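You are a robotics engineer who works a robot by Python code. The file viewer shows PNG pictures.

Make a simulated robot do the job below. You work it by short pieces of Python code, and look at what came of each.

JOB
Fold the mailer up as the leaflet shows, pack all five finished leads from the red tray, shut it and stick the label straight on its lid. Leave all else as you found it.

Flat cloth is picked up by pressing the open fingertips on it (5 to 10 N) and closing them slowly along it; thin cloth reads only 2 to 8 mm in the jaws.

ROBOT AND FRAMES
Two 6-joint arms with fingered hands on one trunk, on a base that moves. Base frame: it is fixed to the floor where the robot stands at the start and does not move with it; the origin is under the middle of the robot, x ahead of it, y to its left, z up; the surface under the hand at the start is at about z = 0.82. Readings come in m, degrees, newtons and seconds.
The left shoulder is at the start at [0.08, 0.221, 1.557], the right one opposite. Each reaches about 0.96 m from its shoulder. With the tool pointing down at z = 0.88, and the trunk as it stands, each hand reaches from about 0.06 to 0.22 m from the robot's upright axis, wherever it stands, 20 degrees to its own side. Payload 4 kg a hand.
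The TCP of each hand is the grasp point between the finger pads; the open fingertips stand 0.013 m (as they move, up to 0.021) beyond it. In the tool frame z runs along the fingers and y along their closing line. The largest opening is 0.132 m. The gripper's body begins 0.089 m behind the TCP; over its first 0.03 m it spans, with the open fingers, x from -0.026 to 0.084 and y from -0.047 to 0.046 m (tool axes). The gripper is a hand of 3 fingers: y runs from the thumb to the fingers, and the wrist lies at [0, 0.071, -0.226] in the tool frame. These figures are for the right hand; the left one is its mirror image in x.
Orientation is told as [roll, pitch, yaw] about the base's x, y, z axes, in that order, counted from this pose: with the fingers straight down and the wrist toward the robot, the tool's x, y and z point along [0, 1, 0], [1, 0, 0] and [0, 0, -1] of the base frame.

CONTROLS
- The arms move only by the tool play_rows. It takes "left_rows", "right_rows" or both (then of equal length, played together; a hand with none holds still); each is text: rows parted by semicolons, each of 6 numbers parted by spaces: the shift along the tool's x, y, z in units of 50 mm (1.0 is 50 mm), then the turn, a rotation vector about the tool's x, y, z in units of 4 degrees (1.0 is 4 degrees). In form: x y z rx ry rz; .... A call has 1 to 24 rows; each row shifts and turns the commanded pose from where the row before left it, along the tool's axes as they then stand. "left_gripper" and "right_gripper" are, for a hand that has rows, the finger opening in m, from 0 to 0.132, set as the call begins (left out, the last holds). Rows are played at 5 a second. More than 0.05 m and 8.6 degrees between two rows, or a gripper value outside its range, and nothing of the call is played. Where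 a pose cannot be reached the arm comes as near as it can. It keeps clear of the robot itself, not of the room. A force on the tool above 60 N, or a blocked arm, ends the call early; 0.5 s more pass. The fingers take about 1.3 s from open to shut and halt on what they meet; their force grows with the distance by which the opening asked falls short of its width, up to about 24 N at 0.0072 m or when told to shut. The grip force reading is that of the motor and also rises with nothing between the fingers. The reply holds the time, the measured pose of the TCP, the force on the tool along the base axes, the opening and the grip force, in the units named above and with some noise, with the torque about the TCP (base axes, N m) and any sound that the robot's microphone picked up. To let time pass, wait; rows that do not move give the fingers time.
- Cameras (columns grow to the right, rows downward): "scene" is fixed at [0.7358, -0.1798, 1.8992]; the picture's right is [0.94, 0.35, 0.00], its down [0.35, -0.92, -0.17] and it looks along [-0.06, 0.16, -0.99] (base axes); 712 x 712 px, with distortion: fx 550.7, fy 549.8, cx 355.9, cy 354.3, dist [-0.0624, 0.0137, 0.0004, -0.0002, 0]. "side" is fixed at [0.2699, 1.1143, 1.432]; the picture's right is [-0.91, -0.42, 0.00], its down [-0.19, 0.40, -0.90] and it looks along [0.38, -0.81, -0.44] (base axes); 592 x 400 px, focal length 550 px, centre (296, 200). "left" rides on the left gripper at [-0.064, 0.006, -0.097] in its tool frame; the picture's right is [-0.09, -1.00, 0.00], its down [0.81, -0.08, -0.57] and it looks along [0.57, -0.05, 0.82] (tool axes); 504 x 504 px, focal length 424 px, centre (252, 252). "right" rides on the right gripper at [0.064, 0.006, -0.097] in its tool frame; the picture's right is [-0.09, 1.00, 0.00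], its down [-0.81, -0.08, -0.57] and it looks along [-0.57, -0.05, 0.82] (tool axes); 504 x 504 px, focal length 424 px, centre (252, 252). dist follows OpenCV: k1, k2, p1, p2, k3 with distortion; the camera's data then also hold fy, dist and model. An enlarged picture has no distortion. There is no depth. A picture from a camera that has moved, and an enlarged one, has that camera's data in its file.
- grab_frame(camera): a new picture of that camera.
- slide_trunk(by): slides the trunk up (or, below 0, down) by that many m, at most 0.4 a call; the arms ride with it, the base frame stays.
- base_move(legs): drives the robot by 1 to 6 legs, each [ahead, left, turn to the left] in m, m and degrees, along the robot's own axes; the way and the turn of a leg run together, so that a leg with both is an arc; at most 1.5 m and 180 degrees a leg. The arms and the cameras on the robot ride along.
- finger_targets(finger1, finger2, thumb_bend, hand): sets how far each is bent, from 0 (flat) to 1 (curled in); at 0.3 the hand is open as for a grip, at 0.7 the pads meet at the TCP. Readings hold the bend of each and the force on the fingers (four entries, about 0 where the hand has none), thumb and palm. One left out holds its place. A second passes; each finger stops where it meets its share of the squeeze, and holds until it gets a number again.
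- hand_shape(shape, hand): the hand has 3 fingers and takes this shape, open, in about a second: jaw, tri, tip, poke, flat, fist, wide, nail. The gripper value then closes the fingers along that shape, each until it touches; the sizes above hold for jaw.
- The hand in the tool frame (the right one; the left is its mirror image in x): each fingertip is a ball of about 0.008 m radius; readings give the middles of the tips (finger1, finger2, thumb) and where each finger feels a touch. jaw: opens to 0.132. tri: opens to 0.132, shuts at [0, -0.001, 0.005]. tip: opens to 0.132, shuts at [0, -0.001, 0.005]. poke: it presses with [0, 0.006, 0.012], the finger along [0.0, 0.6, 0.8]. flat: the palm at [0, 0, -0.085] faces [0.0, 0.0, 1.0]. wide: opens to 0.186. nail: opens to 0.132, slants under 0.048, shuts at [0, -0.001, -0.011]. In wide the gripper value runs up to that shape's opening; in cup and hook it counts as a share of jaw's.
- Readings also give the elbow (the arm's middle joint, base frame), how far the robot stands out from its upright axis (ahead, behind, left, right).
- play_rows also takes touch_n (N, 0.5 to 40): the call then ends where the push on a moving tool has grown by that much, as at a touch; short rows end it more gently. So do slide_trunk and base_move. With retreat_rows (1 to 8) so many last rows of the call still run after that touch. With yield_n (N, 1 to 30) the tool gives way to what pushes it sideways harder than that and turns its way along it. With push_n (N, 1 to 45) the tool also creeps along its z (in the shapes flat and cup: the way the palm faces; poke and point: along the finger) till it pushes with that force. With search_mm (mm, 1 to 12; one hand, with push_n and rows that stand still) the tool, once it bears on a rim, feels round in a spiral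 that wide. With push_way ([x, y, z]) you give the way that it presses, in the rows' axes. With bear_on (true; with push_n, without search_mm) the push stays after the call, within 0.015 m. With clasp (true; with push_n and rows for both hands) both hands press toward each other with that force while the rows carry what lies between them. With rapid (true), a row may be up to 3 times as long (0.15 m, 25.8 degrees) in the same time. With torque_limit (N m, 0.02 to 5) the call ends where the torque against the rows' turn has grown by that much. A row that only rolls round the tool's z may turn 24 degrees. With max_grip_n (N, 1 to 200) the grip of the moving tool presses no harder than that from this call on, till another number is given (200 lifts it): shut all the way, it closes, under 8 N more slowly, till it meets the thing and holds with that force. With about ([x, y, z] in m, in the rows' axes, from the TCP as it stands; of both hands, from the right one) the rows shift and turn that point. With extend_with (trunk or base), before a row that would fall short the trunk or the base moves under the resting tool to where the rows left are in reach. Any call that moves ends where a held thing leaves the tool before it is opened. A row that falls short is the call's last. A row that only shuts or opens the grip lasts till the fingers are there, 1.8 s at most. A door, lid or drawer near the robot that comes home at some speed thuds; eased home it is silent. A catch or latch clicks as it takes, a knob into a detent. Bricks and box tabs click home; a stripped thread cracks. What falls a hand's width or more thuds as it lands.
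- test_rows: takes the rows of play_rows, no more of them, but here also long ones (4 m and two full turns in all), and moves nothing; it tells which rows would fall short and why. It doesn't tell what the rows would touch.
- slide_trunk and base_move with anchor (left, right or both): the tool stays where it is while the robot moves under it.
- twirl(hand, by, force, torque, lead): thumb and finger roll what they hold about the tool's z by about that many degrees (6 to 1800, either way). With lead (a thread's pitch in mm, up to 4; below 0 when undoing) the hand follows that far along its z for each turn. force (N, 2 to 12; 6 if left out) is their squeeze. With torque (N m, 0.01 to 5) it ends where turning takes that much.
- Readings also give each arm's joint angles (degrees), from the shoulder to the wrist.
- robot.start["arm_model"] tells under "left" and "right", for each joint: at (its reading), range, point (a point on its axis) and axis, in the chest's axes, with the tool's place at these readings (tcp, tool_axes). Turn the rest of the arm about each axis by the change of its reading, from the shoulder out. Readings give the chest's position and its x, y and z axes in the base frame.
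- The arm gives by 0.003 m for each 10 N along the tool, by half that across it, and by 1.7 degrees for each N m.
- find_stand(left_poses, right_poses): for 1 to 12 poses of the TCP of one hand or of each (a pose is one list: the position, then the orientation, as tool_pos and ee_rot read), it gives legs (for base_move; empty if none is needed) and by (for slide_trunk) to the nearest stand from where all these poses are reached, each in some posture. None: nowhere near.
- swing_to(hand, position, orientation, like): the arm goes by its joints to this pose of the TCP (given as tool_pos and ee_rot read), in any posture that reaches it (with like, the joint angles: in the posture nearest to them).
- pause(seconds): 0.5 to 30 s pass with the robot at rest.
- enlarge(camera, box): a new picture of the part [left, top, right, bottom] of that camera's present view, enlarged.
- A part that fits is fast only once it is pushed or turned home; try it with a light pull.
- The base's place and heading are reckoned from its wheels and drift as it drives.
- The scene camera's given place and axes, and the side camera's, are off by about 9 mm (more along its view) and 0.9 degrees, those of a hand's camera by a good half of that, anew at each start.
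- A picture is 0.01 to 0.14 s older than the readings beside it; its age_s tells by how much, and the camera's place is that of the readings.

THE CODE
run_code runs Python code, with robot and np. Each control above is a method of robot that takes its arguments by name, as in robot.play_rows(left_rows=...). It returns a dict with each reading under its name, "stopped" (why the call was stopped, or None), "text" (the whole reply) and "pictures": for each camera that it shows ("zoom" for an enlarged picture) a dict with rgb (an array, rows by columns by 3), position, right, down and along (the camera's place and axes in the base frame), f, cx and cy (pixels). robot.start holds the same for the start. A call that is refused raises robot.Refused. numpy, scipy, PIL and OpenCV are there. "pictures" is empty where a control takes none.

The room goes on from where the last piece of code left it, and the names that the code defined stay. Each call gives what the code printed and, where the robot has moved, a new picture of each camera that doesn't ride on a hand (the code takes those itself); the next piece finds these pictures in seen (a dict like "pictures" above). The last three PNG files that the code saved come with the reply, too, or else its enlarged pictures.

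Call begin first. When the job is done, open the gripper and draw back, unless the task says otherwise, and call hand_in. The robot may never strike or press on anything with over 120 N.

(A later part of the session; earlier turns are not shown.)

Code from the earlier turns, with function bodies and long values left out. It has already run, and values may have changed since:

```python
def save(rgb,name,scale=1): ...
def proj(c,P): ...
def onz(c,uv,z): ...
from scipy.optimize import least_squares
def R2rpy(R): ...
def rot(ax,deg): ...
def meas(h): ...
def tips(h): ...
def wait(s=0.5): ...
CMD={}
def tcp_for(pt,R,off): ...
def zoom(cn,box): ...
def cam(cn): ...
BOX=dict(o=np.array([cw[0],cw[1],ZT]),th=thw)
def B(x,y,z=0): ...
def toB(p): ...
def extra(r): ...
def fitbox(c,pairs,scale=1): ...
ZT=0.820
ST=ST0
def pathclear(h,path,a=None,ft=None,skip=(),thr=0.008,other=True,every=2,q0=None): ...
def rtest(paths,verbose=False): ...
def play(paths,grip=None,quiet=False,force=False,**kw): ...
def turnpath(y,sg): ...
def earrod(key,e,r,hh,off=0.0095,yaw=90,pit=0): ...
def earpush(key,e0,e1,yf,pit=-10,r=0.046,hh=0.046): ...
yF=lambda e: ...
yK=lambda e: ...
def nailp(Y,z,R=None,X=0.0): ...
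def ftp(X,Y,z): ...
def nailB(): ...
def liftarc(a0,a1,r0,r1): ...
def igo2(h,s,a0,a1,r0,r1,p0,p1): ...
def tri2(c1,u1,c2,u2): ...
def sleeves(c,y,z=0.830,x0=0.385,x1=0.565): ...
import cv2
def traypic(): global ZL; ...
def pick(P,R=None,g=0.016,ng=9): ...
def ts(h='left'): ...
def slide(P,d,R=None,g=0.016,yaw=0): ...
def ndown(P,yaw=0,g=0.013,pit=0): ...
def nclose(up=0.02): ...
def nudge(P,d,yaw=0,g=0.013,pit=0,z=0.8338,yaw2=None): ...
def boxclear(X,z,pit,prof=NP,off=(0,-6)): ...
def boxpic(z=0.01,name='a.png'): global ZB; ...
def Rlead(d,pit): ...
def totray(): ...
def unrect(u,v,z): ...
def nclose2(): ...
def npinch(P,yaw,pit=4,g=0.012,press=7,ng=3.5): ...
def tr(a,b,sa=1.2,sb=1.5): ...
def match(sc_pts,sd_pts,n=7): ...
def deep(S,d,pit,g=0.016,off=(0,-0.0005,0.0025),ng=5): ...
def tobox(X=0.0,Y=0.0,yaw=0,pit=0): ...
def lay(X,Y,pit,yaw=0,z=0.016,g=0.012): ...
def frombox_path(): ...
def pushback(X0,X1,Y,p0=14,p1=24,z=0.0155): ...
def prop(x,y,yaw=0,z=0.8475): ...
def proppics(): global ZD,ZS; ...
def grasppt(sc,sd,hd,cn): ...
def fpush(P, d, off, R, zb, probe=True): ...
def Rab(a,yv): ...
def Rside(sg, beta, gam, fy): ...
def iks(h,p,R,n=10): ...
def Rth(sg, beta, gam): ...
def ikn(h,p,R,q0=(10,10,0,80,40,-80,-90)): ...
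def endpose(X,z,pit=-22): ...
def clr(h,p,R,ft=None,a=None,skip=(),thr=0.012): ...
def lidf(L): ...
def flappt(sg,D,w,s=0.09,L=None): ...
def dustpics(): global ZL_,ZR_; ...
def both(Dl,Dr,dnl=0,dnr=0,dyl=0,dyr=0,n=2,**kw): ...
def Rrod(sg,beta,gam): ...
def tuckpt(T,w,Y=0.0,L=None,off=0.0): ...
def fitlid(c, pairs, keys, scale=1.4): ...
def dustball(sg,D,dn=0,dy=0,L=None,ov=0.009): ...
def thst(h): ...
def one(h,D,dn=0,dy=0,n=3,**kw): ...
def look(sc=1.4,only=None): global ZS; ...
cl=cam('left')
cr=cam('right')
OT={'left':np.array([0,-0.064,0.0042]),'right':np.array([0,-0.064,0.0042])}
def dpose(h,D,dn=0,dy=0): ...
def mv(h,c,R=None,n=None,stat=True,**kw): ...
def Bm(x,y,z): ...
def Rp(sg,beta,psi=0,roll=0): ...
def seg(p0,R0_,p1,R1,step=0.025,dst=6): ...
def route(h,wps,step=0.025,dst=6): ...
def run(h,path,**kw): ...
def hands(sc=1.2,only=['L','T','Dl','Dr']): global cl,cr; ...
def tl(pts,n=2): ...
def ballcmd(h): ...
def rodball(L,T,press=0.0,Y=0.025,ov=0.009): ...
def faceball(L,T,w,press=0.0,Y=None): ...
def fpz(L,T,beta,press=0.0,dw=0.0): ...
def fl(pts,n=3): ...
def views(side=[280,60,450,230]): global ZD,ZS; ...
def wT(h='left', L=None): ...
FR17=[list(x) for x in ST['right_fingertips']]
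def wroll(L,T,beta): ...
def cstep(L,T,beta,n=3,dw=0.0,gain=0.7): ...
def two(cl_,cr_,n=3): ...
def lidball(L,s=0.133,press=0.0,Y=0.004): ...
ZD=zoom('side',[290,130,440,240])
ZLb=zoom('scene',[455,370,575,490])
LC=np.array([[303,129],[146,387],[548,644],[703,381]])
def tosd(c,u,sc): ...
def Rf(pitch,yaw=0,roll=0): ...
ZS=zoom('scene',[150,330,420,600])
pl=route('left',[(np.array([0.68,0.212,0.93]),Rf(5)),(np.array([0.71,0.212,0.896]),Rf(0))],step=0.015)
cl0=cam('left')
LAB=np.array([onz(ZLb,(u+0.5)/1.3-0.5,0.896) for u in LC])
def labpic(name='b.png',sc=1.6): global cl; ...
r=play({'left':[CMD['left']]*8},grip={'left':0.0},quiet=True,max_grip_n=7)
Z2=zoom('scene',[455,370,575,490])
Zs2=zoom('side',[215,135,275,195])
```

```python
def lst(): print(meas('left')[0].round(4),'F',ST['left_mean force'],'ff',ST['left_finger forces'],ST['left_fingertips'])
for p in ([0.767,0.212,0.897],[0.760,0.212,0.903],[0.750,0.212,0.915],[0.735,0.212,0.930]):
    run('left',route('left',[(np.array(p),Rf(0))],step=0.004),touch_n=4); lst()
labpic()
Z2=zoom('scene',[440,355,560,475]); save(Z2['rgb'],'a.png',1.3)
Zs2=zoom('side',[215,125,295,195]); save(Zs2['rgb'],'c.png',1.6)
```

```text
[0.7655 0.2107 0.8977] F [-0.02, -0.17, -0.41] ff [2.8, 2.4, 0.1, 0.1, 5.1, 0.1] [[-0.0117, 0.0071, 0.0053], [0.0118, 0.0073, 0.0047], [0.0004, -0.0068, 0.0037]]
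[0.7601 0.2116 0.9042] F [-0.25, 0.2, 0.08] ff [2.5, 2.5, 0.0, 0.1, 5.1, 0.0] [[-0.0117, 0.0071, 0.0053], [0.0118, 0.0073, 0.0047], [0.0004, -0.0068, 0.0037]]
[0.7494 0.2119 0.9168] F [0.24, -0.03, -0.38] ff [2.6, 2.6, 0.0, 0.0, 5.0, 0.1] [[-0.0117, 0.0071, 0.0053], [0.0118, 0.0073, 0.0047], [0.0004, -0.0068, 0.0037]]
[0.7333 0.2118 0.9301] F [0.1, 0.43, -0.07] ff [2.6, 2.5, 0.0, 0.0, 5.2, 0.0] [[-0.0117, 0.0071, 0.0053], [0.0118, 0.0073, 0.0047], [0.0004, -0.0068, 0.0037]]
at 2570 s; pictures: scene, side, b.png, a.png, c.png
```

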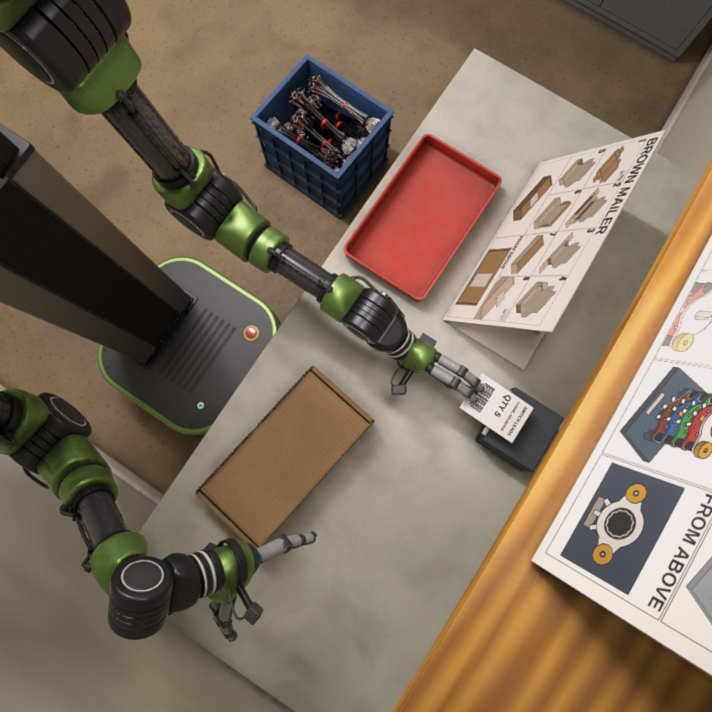

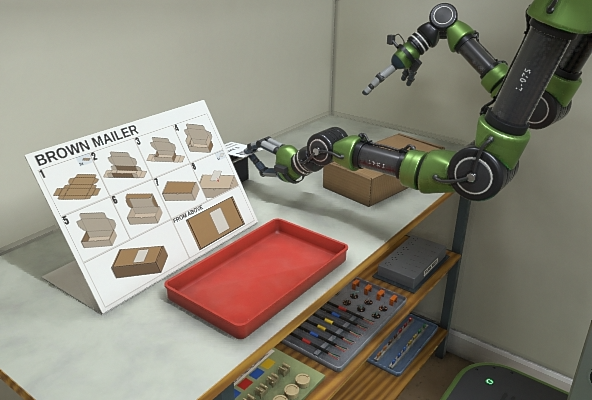

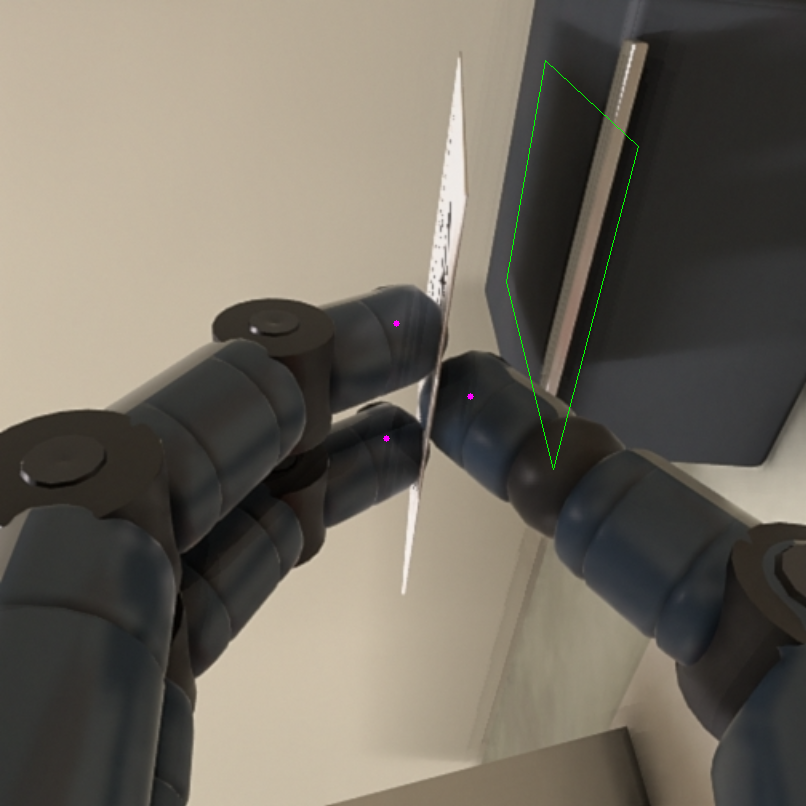

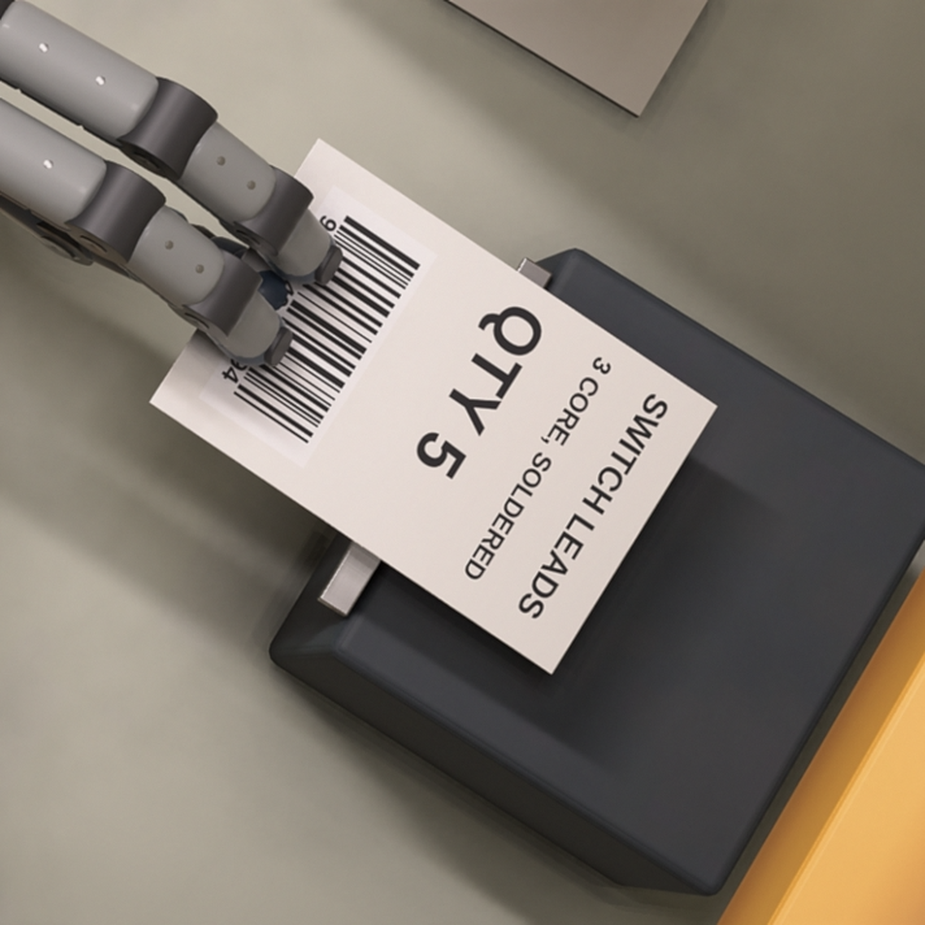

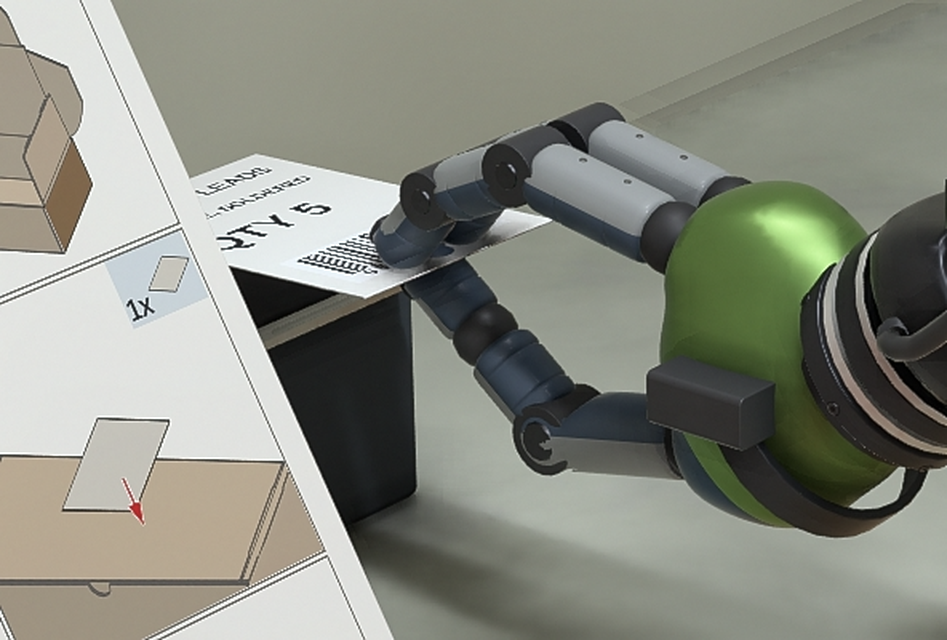

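```python
LW,LL=np.linalg.norm(LAB[0]-LAB[1]),np.linalg.norm(LAB[1]-LAB[2]); print(LW,LL)
def labtool(x):
    # x: offset tool-x, tool-y, depth of pinch from near edge, droop(deg), yaw about tool y (deg), roll
    Q=rot([0,1,0],x[4])@rot([1,0,0],x[3])@rot([0,0,1],x[5])
    c=np.array([[LW/2,0,0],[-LW/2,0,0],[-LW/2,0,LL],[LW/2,0,LL]])-[0,0,x[2]]
    return c@Q.T+np.array([x[0],x[1],0.0045])
def labW(x,p,R): return p+labtool(x)@R.T
def fitlab(obs,x0,p=None,R=None,fix=None):
    if p is None: p,R=meas('left')
    def f(x):
        P=labW(x,p,R); out=[]
        for c,sc,i,u,w in obs: out+=list(w*((proj(c,P[i])[0]+0.5)*sc-0.5-np.array(u)))
        out+=list((np.array(x)-x0)/np.array([0.003,0.001,0.003,5,5,1.0])*0.7)
        return out
    s=least_squares(f,x0,x_scale=[.001,.001,.001,1,1,1]); print(s.x.round(4),s.fun.round(1)); return s.x
XL=fitlab([(Z2,1.3,0,(319,139),.5),(Z2,1.3,1,(149,402),.5),(Z2,1.3,2,(553,673),.5),(Z2,1.3,3,(717,406),.5),(Zs2,1.6,0,(364,297),.5),(Zs2,1.6,2,(255,154),.5)],np.array([0,0,0.012,4,0,0]))
print(labW(XL,*meas('left')).round(4))
print(((proj(cl,labW(XL,*meas('left')))+[14,12]+0.5)*1.6-0.5).round())
```

```text
0.07571813393940764 0.11372195418483903
[ 0.0005  0.0009  0.0103  3.5196 -0.6915  0.8668] [ 0.1 -0.3  0.8  0.2 -0.3  0.1  0.3 -0.1  0.7  0.5  0.4  0.   0.1  0.6 -0.4 -0.1 -0.1  0.6]
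[[0.7279 0.2503 0.9321]
 [0.7271 0.1746 0.9312]
 [0.8405 0.1734 0.9237]
 [0.8414 0.2491 0.9246]]
[[403. 580.]
 [454. 194.]
 [466.  64.]
 [434. 317.]]
at 2570 s; pictures: none, as the robot has not moved
```

```python
XF,YC,ZF=0.0570,-0.020,0.0767
def handfor(tilt,h=0.0,dx=0,dy=0,dyaw=0):
    x=XL; Q=rot([0,1,0],x[4])@rot([1,0,0],x[3])@rot([0,0,1],x[5])
    R=Rf(tilt,BOX['th']+dyaw)@Q.T; far=labtool(x)[2:].mean(0)
    return B(XF+dx,YC+dy,ZF+h)-R@far,R
FTC=[list(t) for t in ST['left_fingertips']]
p,R=handfor(25,0.0); print((toB(labW(XL,p,R))*1000).round(1),(toB(p)*1000).round(1))
for t in (22,25,28): print(t,clr('left',*handfor(t),ft=FTC,thr=0.02))
pl=route('left',[(np.array([0.66,0.20,0.985]),Rf(8)),(np.array([0.51,0.06,0.995]),Rf(20,-8)),handfor(25,0.035),handfor(25,0.02)],step=0.02)
res=pathclear('left',pl,ft=FTC,thr=0.015,every=1); print(len(pl)); print(rtest({'left':pl[::2]+[pl[-1],handfor(25,0.0),(handfor(25,0.0)[0]-[0.04,0,0],R)]})[:300])
```

```text
[[-46.1  17.9 124.8]
 [-46.1 -57.9 124.8]
 [ 57.  -57.9  76.7]
 [ 57.   17.9  76.7]] [-41.2 -20.6 121.2]
22 ({'thprox/F': 13, 'thdist/F': 12, 'thdist/L': 19, 'thdist/T': 19}, [-54, -6, 0, 109, -22, -81, 46], 0.0)
25 ({'thprox/F': 18, 'thdist/F': 19}, [-53, -5, 0, 110, -20, -85, 44], 0.0)
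28 ({}, [-52, -3, 0, 111, -17, -89, 42], 0.0)
path left err 0 qmin [-53. -13.   0.  87. -20. -90.   2.] qmax [ -1.   6.   0. 127.  -1. -44.  43.] {}
25
every row is in reach
left fingertips at the last pose, as now bent (base frame): [[0.549, -0.242, 0.947], [0.557, -0.22, 0.947], [0.546, -0.229, 0.934]]
at 2570 s; pictures: scene, side
```

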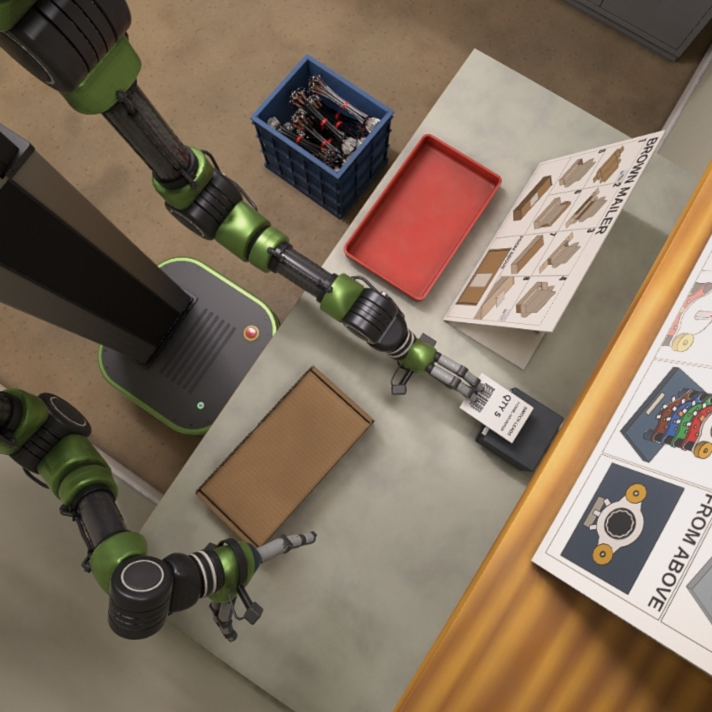

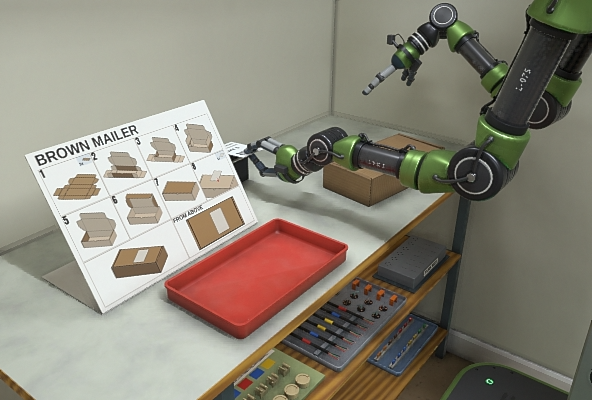

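```python
TILT=24
pl=route('left',[(np.array([0.66,0.20,0.985]),Rf(8)),(np.array([0.51,0.06,0.995]),Rf(20,-8)),handfor(TILT,0.035),handfor(TILT,0.015)],step=0.015)
run('left',pl); lst()
def lview(box=[205,385,365,545]):
    global ZS,ZD,cl,cr
    ZS=zoom('scene',box); im=cv2.resize(ZS['rgb'],None,fx=1.4,fy=1.4,interpolation=cv2.INTER_CUBIC); save(im,'a.png')
    ZD=zoom('side',[320,110,450,210]); save(ZD['rgb'],'c.png',1.6)
    cl=cam('left'); cr=cam('right'); save(np.hstack([cl['rgb'],cr['rgb']]),'b.png',1.2)
lview([185,355,385,555])
print(((proj(ZS,labW(XL,*meas('left')))+0.5)*1.4-0.5).round(),((proj(ZD,labW(XL,*meas('left')))+0.5)*1.6-0.5).round())
```

```text
[ 0.468  -0.0845  0.9539] F [0.07, -0.11, 0.06] ff [2.6, 2.3, 0.0, 0.1, 5.0, 0.1] [[-0.0112, 0.0064, 0.004], [0.0114, 0.0075, 0.004], [0.0004, -0.0068, 0.0037]]
[[425. 376.]
 [275. 539.]
 [508. 732.]
 [651. 573.]] [[559. 182.]
 [672. 139.]
 [460. 181.]
 [348. 222.]]
at 2578 s; pictures: scene, side, a.png, c.png, b.png
```

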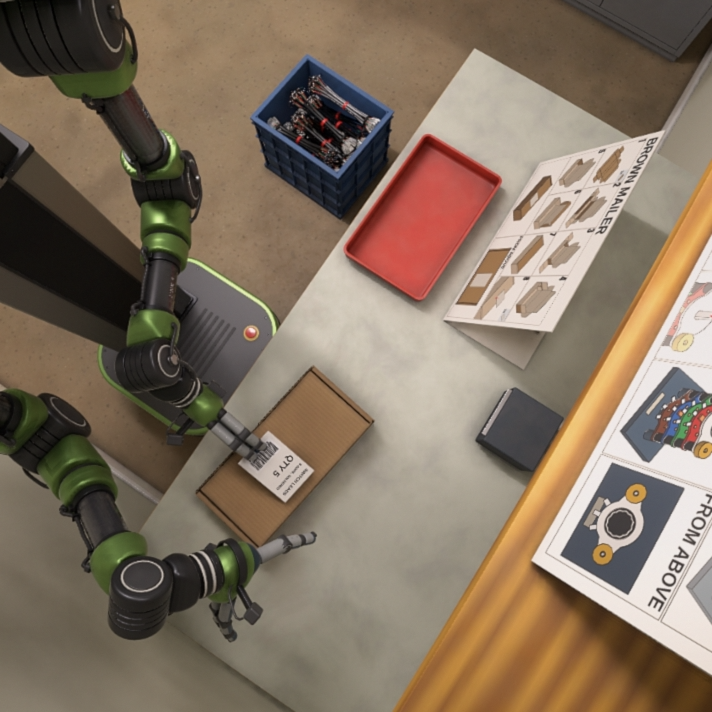

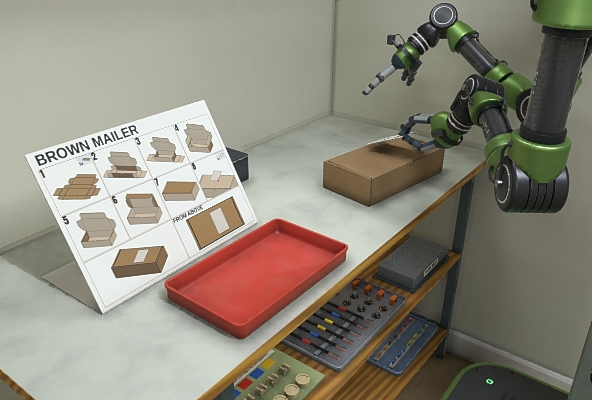

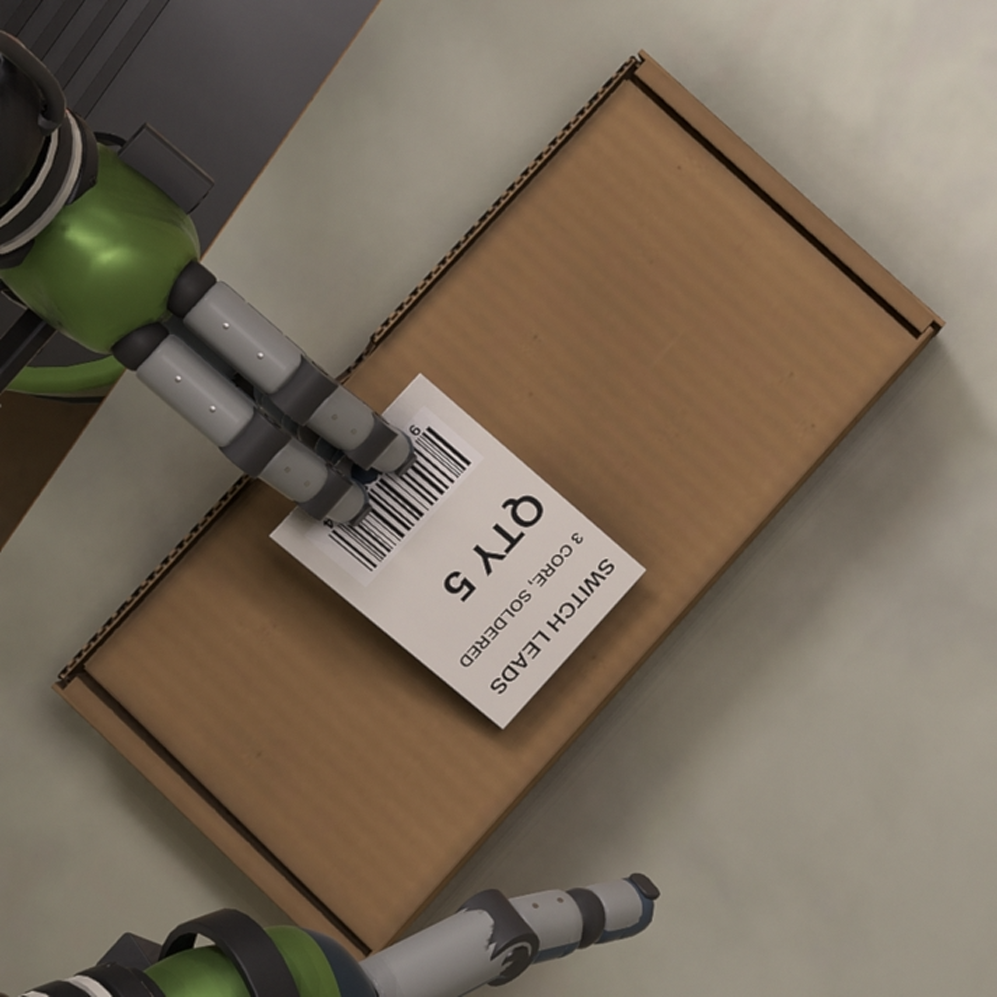

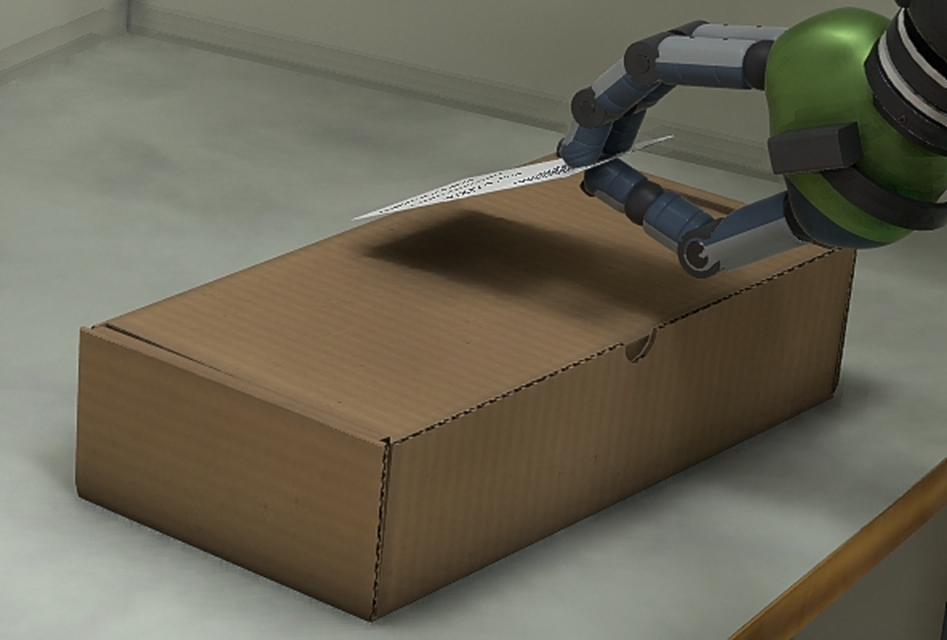

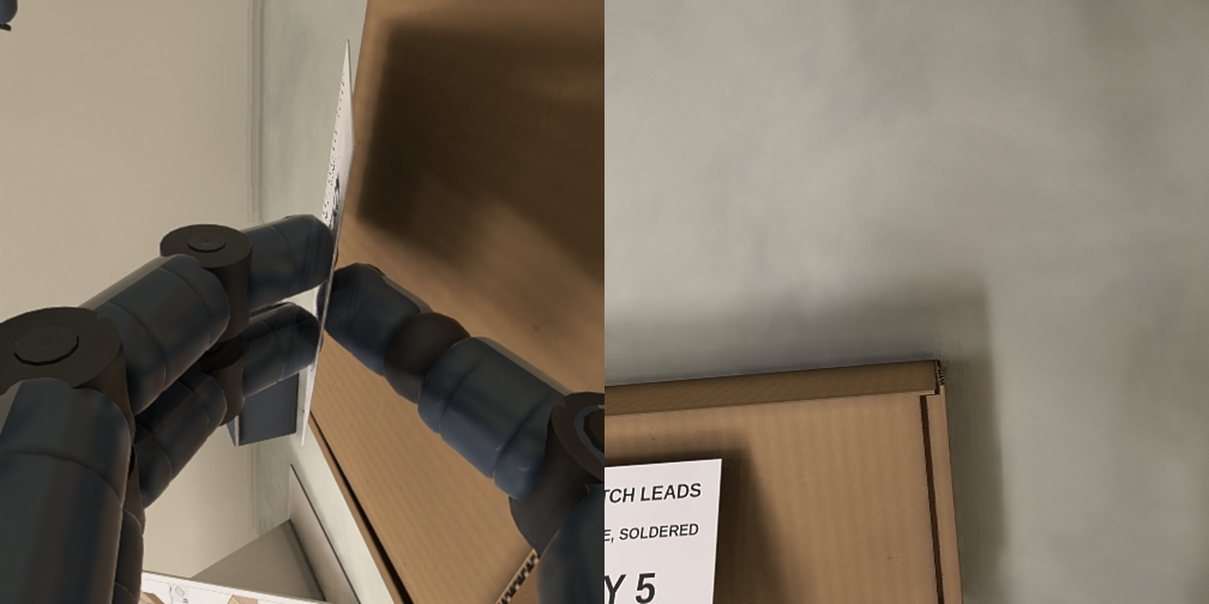

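```python
fitbox(ZS,[((-76,159,77),(642,50)),((-76,-159,77),(52,686)),((76,159,77),(943,325))],1.4)
XL=fitlab([(ZS,1.4,0,(420,373),.7),(ZS,1.4,1,(270,535),.7),(ZS,1.4,2,(502,729),.7),(ZS,1.4,3,(645,570),.7),(ZD,1.6,1,(674,136),.5),(ZD,1.6,3,(353,219),.5)],XL)
P=toB(labW(XL,*meas('left')))*1000; print(P.round(1)); d=P[2:].mean(0)-P[:2].mean(0); print('yaw long',np.degrees(np.arctan2(d[1],d[0])),'far edge',np.degrees(np.arctan2(-(P[3]-P[2])[0],(P[3]-P[2])[1])))
print((toB(handfor(TILT,0.015)[0])*1000).round(1),(toB(meas('left')[0])*1000).round(1),(toB(CMD['left'][0])*1000).round(1))
print(R2rpy(rot([0,1,0],68)@rot([0,0,1],-BOX['th'])@meas('left')[1]),R2rpy(rot([0,1,0],68)@rot([0,0,1],-BOX['th'])@CMD['left'][1]),R2rpy(rot([0,1,0],68)@rot([0,0,1],-BOX['th'])@handfor(TILT)[1]))
```

```text
box [ 0.5106 -0.0717 -9.1535] [ 2.8  2.4 -0.3  0.2 -2.4 -2.5]
[ 0.0005  0.0018  0.0128  3.7373 -0.88    0.8344] [ 0.4 -0.3 -0.4  0.2  0.2  0.1  0.5  0.2  1.4 -0.  -0.4  0.6 -0.   0.7  0.6  0.  -0.  -0. ]
[[-46.9  19.  139.3]
 [-46.8 -56.7 139.3]
 [ 56.9 -56.6  92.7]
 [ 56.8  19.1  92.6]]
yaw long 0.05863086124496166 far edge 0.07542205075822986
[-40.  -20.6 132.6] [-40.  -19.4 133.9] [-40.8 -20.3 134.5]
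[ 0.9683 -1.5185  0.8943] [ 1.0645 -1.5254  0.9949] [ 0.9091 -1.7375  0.833 ]
at 2578 s; pictures: none, as the robot has not moved
```

```python
RPn=Rp(-1,78)
def pinball(d,tilt,off=0.0085,h=0.0):
    t=np.radians(tilt); return B(XF-d*np.cos(t)+off*np.sin(t),YC,ZF+h+d*np.sin(t)+off*np.cos(t))
print((toB(pinball(0.012,24))*1000).round(1))
pr=route('right',[(tcp_for(pinball(0.012,24)+[0.01,0,0.06],RPn,OT['right']),RPn),(tcp_for(pinball(0.012,24)+[0.0,0,0.03],RPn,OT['right']),RPn)],step=0.015)
res=pathclear('right',pr+[(tcp_for(pinball(0.012,24),RPn,OT['right']),RPn)],ft=FR17,thr=0.02,every=1); print(rtest({'right':pr})[:100])
```

```text
[ 49.5 -20.   89.3]
path right err 0 qmin [   4.    6.    0.  104.   39. -100.   93.] qmax [  8.  11.   0. 112.  40. -93. 105.] {'thdist/L': 17, 'thTIP/L': 5}
every row is in reach
right fingertips at the last pose, as now bent (base frame): [[0.611, -0.443,
at 2578 s; pictures: scene, side
```

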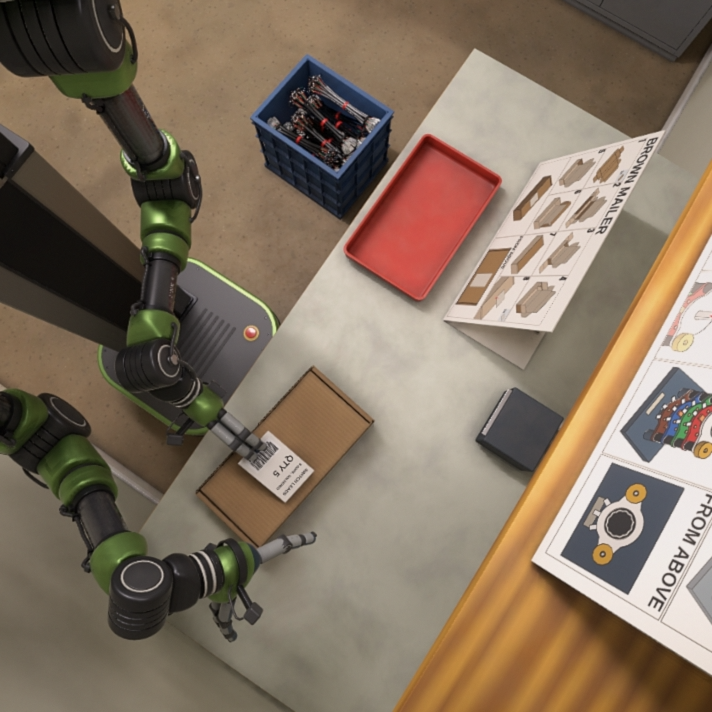

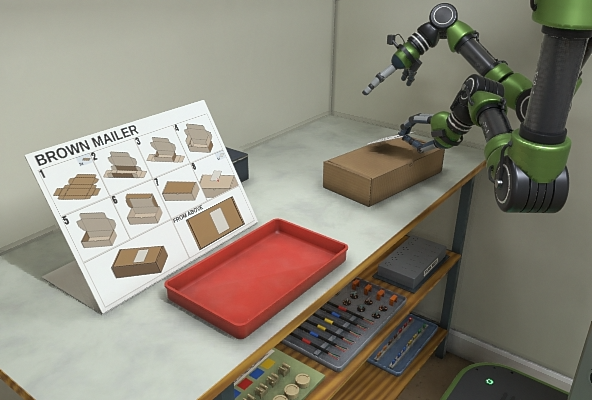

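```python
run('right',pr)
p,R=handfor(TILT,0.002); p=p+Bm(-0.6,-0.6,0)-Bm(0,0,0)
run('left',route('left',[(p,R)],step=0.004)); lst()
print((toB(labW(XL,*meas('left')))*1000).round(1))
lview([205,385,365,545])
```

```text
[ 0.4667 -0.0878  0.9399] F [-0.13, -0.06, -0.43] ff [2.5, 2.3, 0.1, 0.1, 4.9, 0.0] [[-0.0112, 0.0064, 0.004], [0.0114, 0.0075, 0.004], [0.0004, -0.0068, 0.0037]]
[[-47.8  15.5 125.3]
 [-47.4 -60.2 125.3]
 [ 56.2 -59.7  78.4]
 [ 55.9  16.   78.5]]
at 2583 s; pictures: scene, side, a.png, c.png, b.png
```

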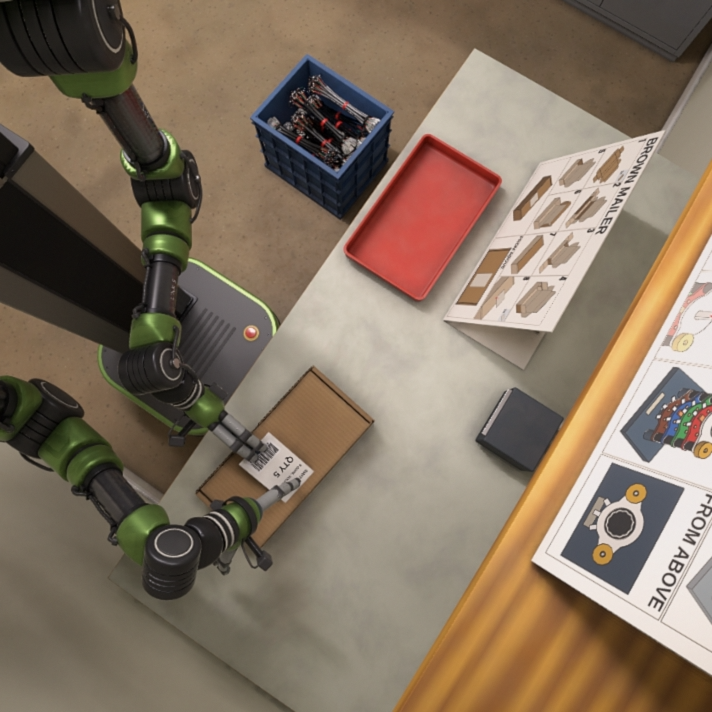

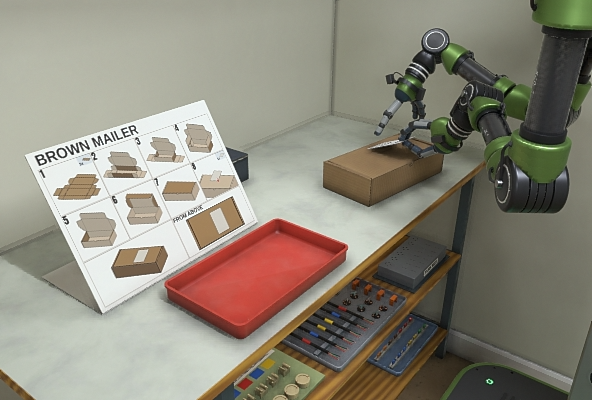

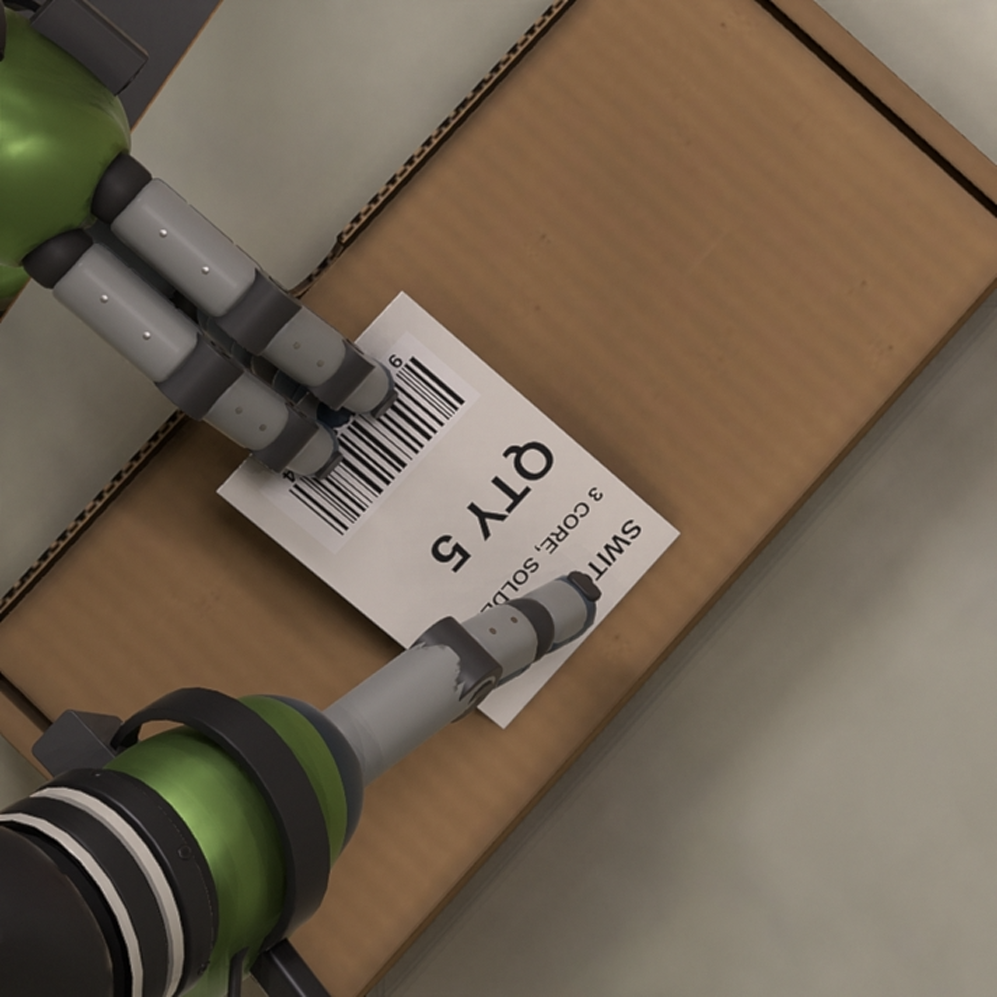

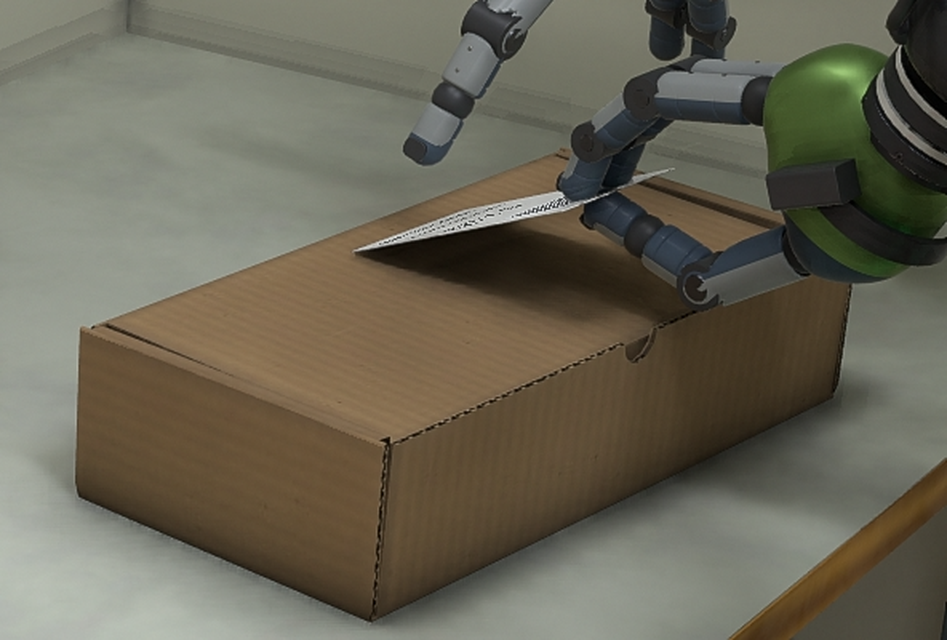

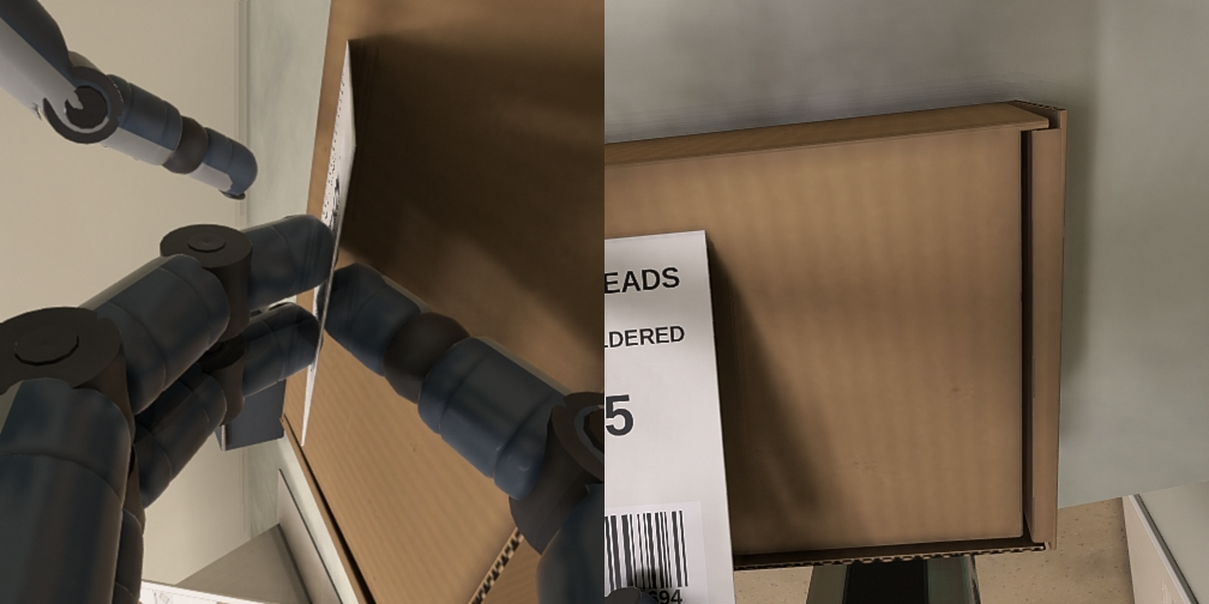

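```python
def pxB(c,u,z,sc=1.4): return toB(onz(c,(np.array(u,float)+0.5)/sc-0.5,ZT+z))*1000
a,b=pxB(ZS,(680,533),0.0785),pxB(ZS,(503,728),0.0785); print(a.round(1),b.round(1),np.degrees(np.arctan2(b[0]-a[0],a[1]-b[1])))
a,b=pxB(ZS,(402,291),0.1253),pxB(ZS,(217,492),0.1253); print(a.round(1),b.round(1))
p,R=CMD['left']; p=p+Bm(0.8,1.2,-3.0)-Bm(0,0,0)
run('left',route('left',[(p,R)],step=0.002)); lst(); print((toB(labW(XL,*meas('left')))*1000).round(1))
c=toB(pinball(0.012,23.5))*1000+[-1.5,0,0]
mv('right',Bm(*(c+[0,0,8])),stat=False); thst('right')
for dz in (4,2.5,1,-0.5,-2,-3.5):
    mv('right',Bm(*(c+[0,0,dz])),n=1,stat=False); print(dz,end=' '); thst('right')
    if ST['right_finger forces'][4]>1.0: break
lst()
lview([205,385,365,545])
```

```text
[57.1 16.8 78.5] [ 57.  -58.8  78.5] -0.0818450342103987
[-46.3  16.3 125.3] [-45.9 -59.2 125.3]
[ 0.4685 -0.0869  0.9384] F [0.22, -0.05, 0.27] ff [2.6, 2.3, 0.1, 0.0, 4.8, 0.0] [[-0.0112, 0.0064, 0.004], [0.0114, 0.0075, 0.004], [0.0004, -0.0068, 0.0037]]
[[-46.1  16.7 123.8]
 [-45.8 -59.  123.8]
 [ 57.8 -58.5  76.9]
 [ 57.5  17.2  77. ]]
r th [50.1, -18.2, 97.8] F [-0.   0.1 -0.4] ff [0.0, 0.0] 0.1 
4 r th [50.4, -18.0, 92.4] F [ 0.2 -0.5  0.4] ff [0.0, 0.1] 0.0 
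2.5 r th [49.6, -16.7, 91.3] F [ 0.6 -0.1 -0.2] ff [0.0, 0.1] 0.1 
1 r th [48.3, -17.7, 90.4] F [-0.3  0.6  1.4] ff [0.1, 0.0] 0.6 n [-3.1, -0.0, -7.5] tool [-4.1, -0.9, 6.8]
-0.5 r th [48.8, -17.9, 88.9] F [ 0.8 -0.3  0.5] ff [0.0, 0.0] 1.3 n [-3.4, -0.1, -6.7] tool [-4.9, -1.7, 5.1]
[ 0.4683 -0.0869  0.9385] F [-0.89, 0.31, -0.51] ff [3.2, 2.1, 0.0, 0.1, 5.4, 0.1] [[-0.0121, 0.0061, 0.0052], [0.0114, 0.0075, 0.004], [0.0001, -0.0074, 0.004]]
at 2590 s; pictures: scene, side, a.png, c.png, b.png
```

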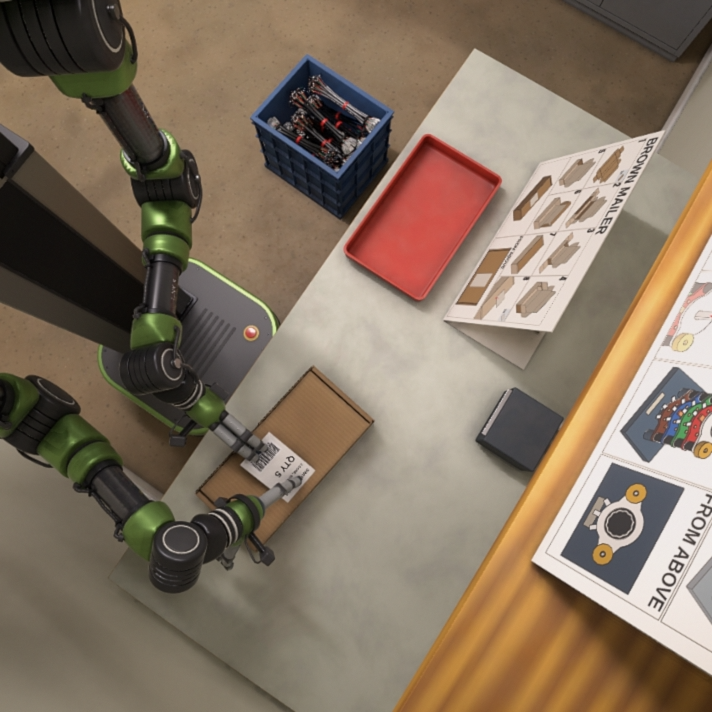

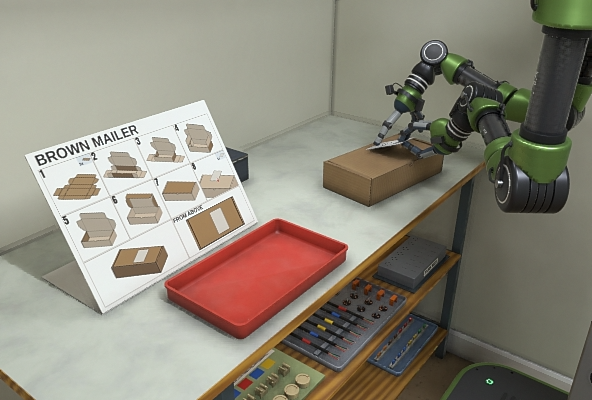

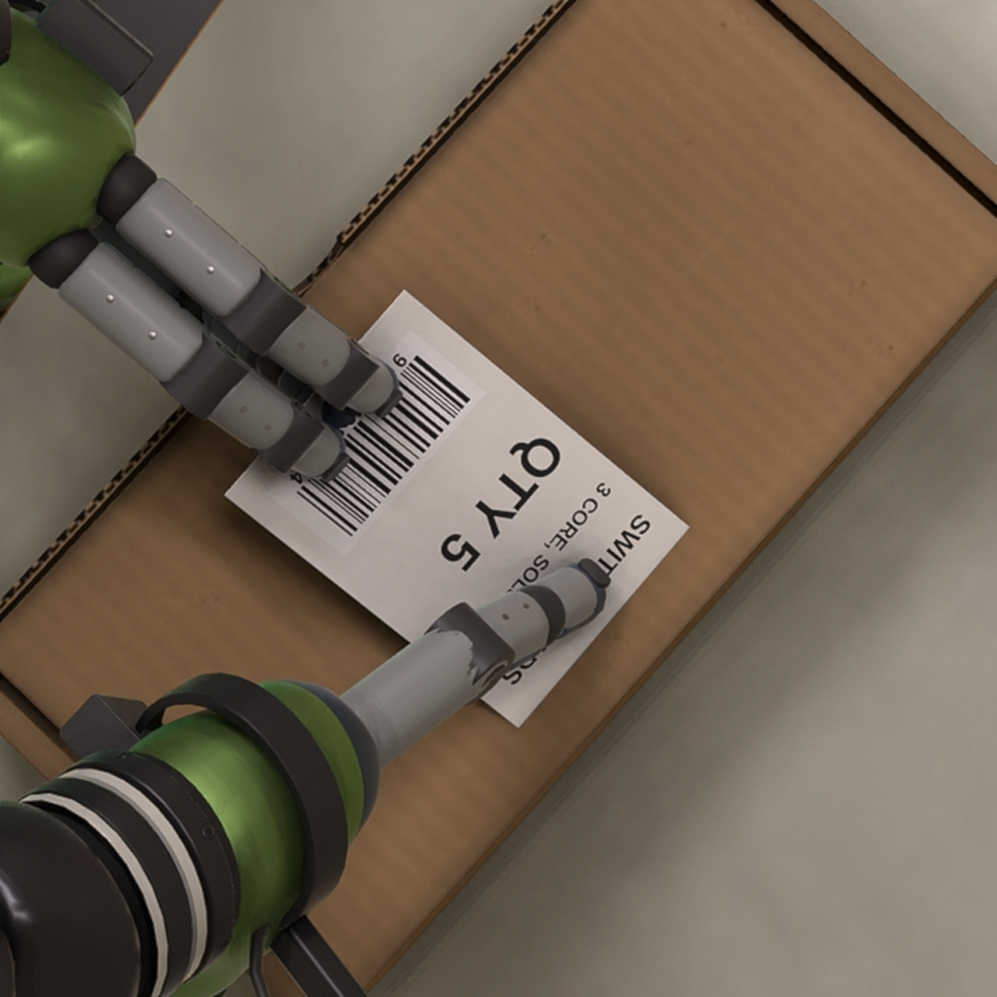

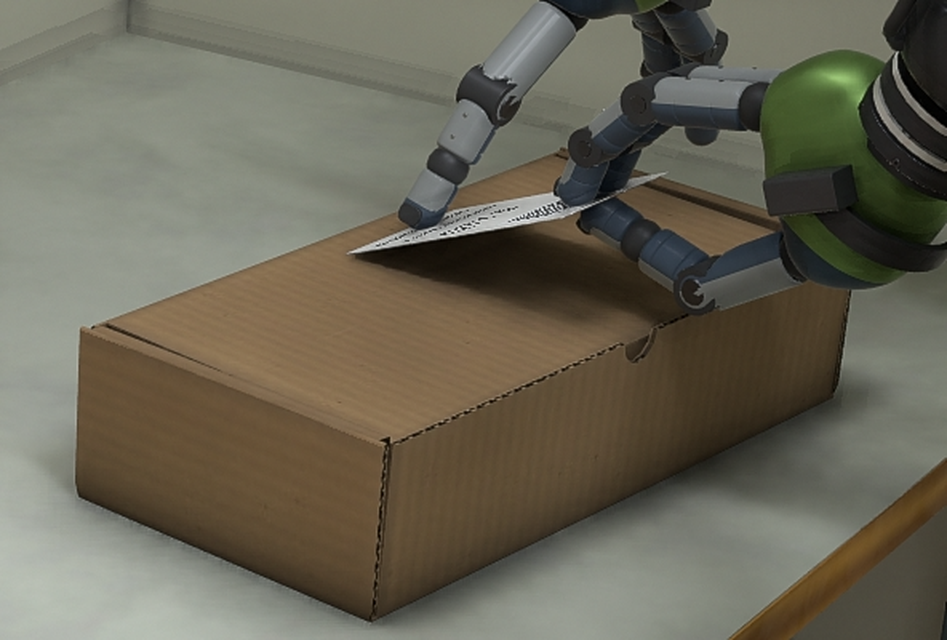

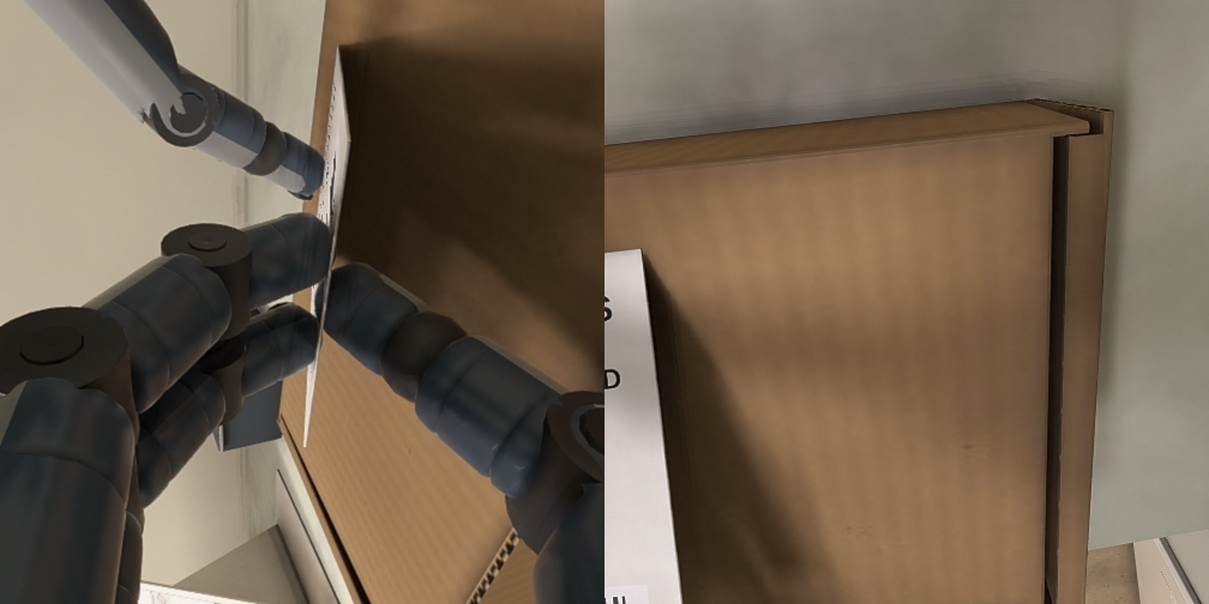

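```python
def skew(fl_,fr_,nl_,nr_,zn):
    a,b,c_,d=pxB(ZS,fl_,0.077),pxB(ZS,fr_,0.077),pxB(ZS,nl_,zn),pxB(ZS,nr_,zn); print(a.round(1),b.round(1),c_.round(1),d.round(1))
    v=(a+b-c_-d); print('yaw long',round(np.degrees(np.arctan2(v[1],v[0])),2),'far',round(np.degrees(np.arctan2(b[0]-a[0],a[1]-b[1])),2),'near',round(np.degrees(np.arctan2(d[0]-c_[0],c_[1]-d[1])),2),'centre',((a+b+c_+d)/4).round(1))
skew((690,527),(519,727),(404,289),(225,494),0.123)
```

```text
[58.1 19.9 77. ] [ 60.2 -55.6  77. ] [-46.6  16.9 123. ] [-44.2 -58.5 123. ]
yaw long 1.6 far 1.64 near 1.86 centre [  6.9 -19.3 100. ]
at 2590 s; pictures: none, as the robot has not moved
```

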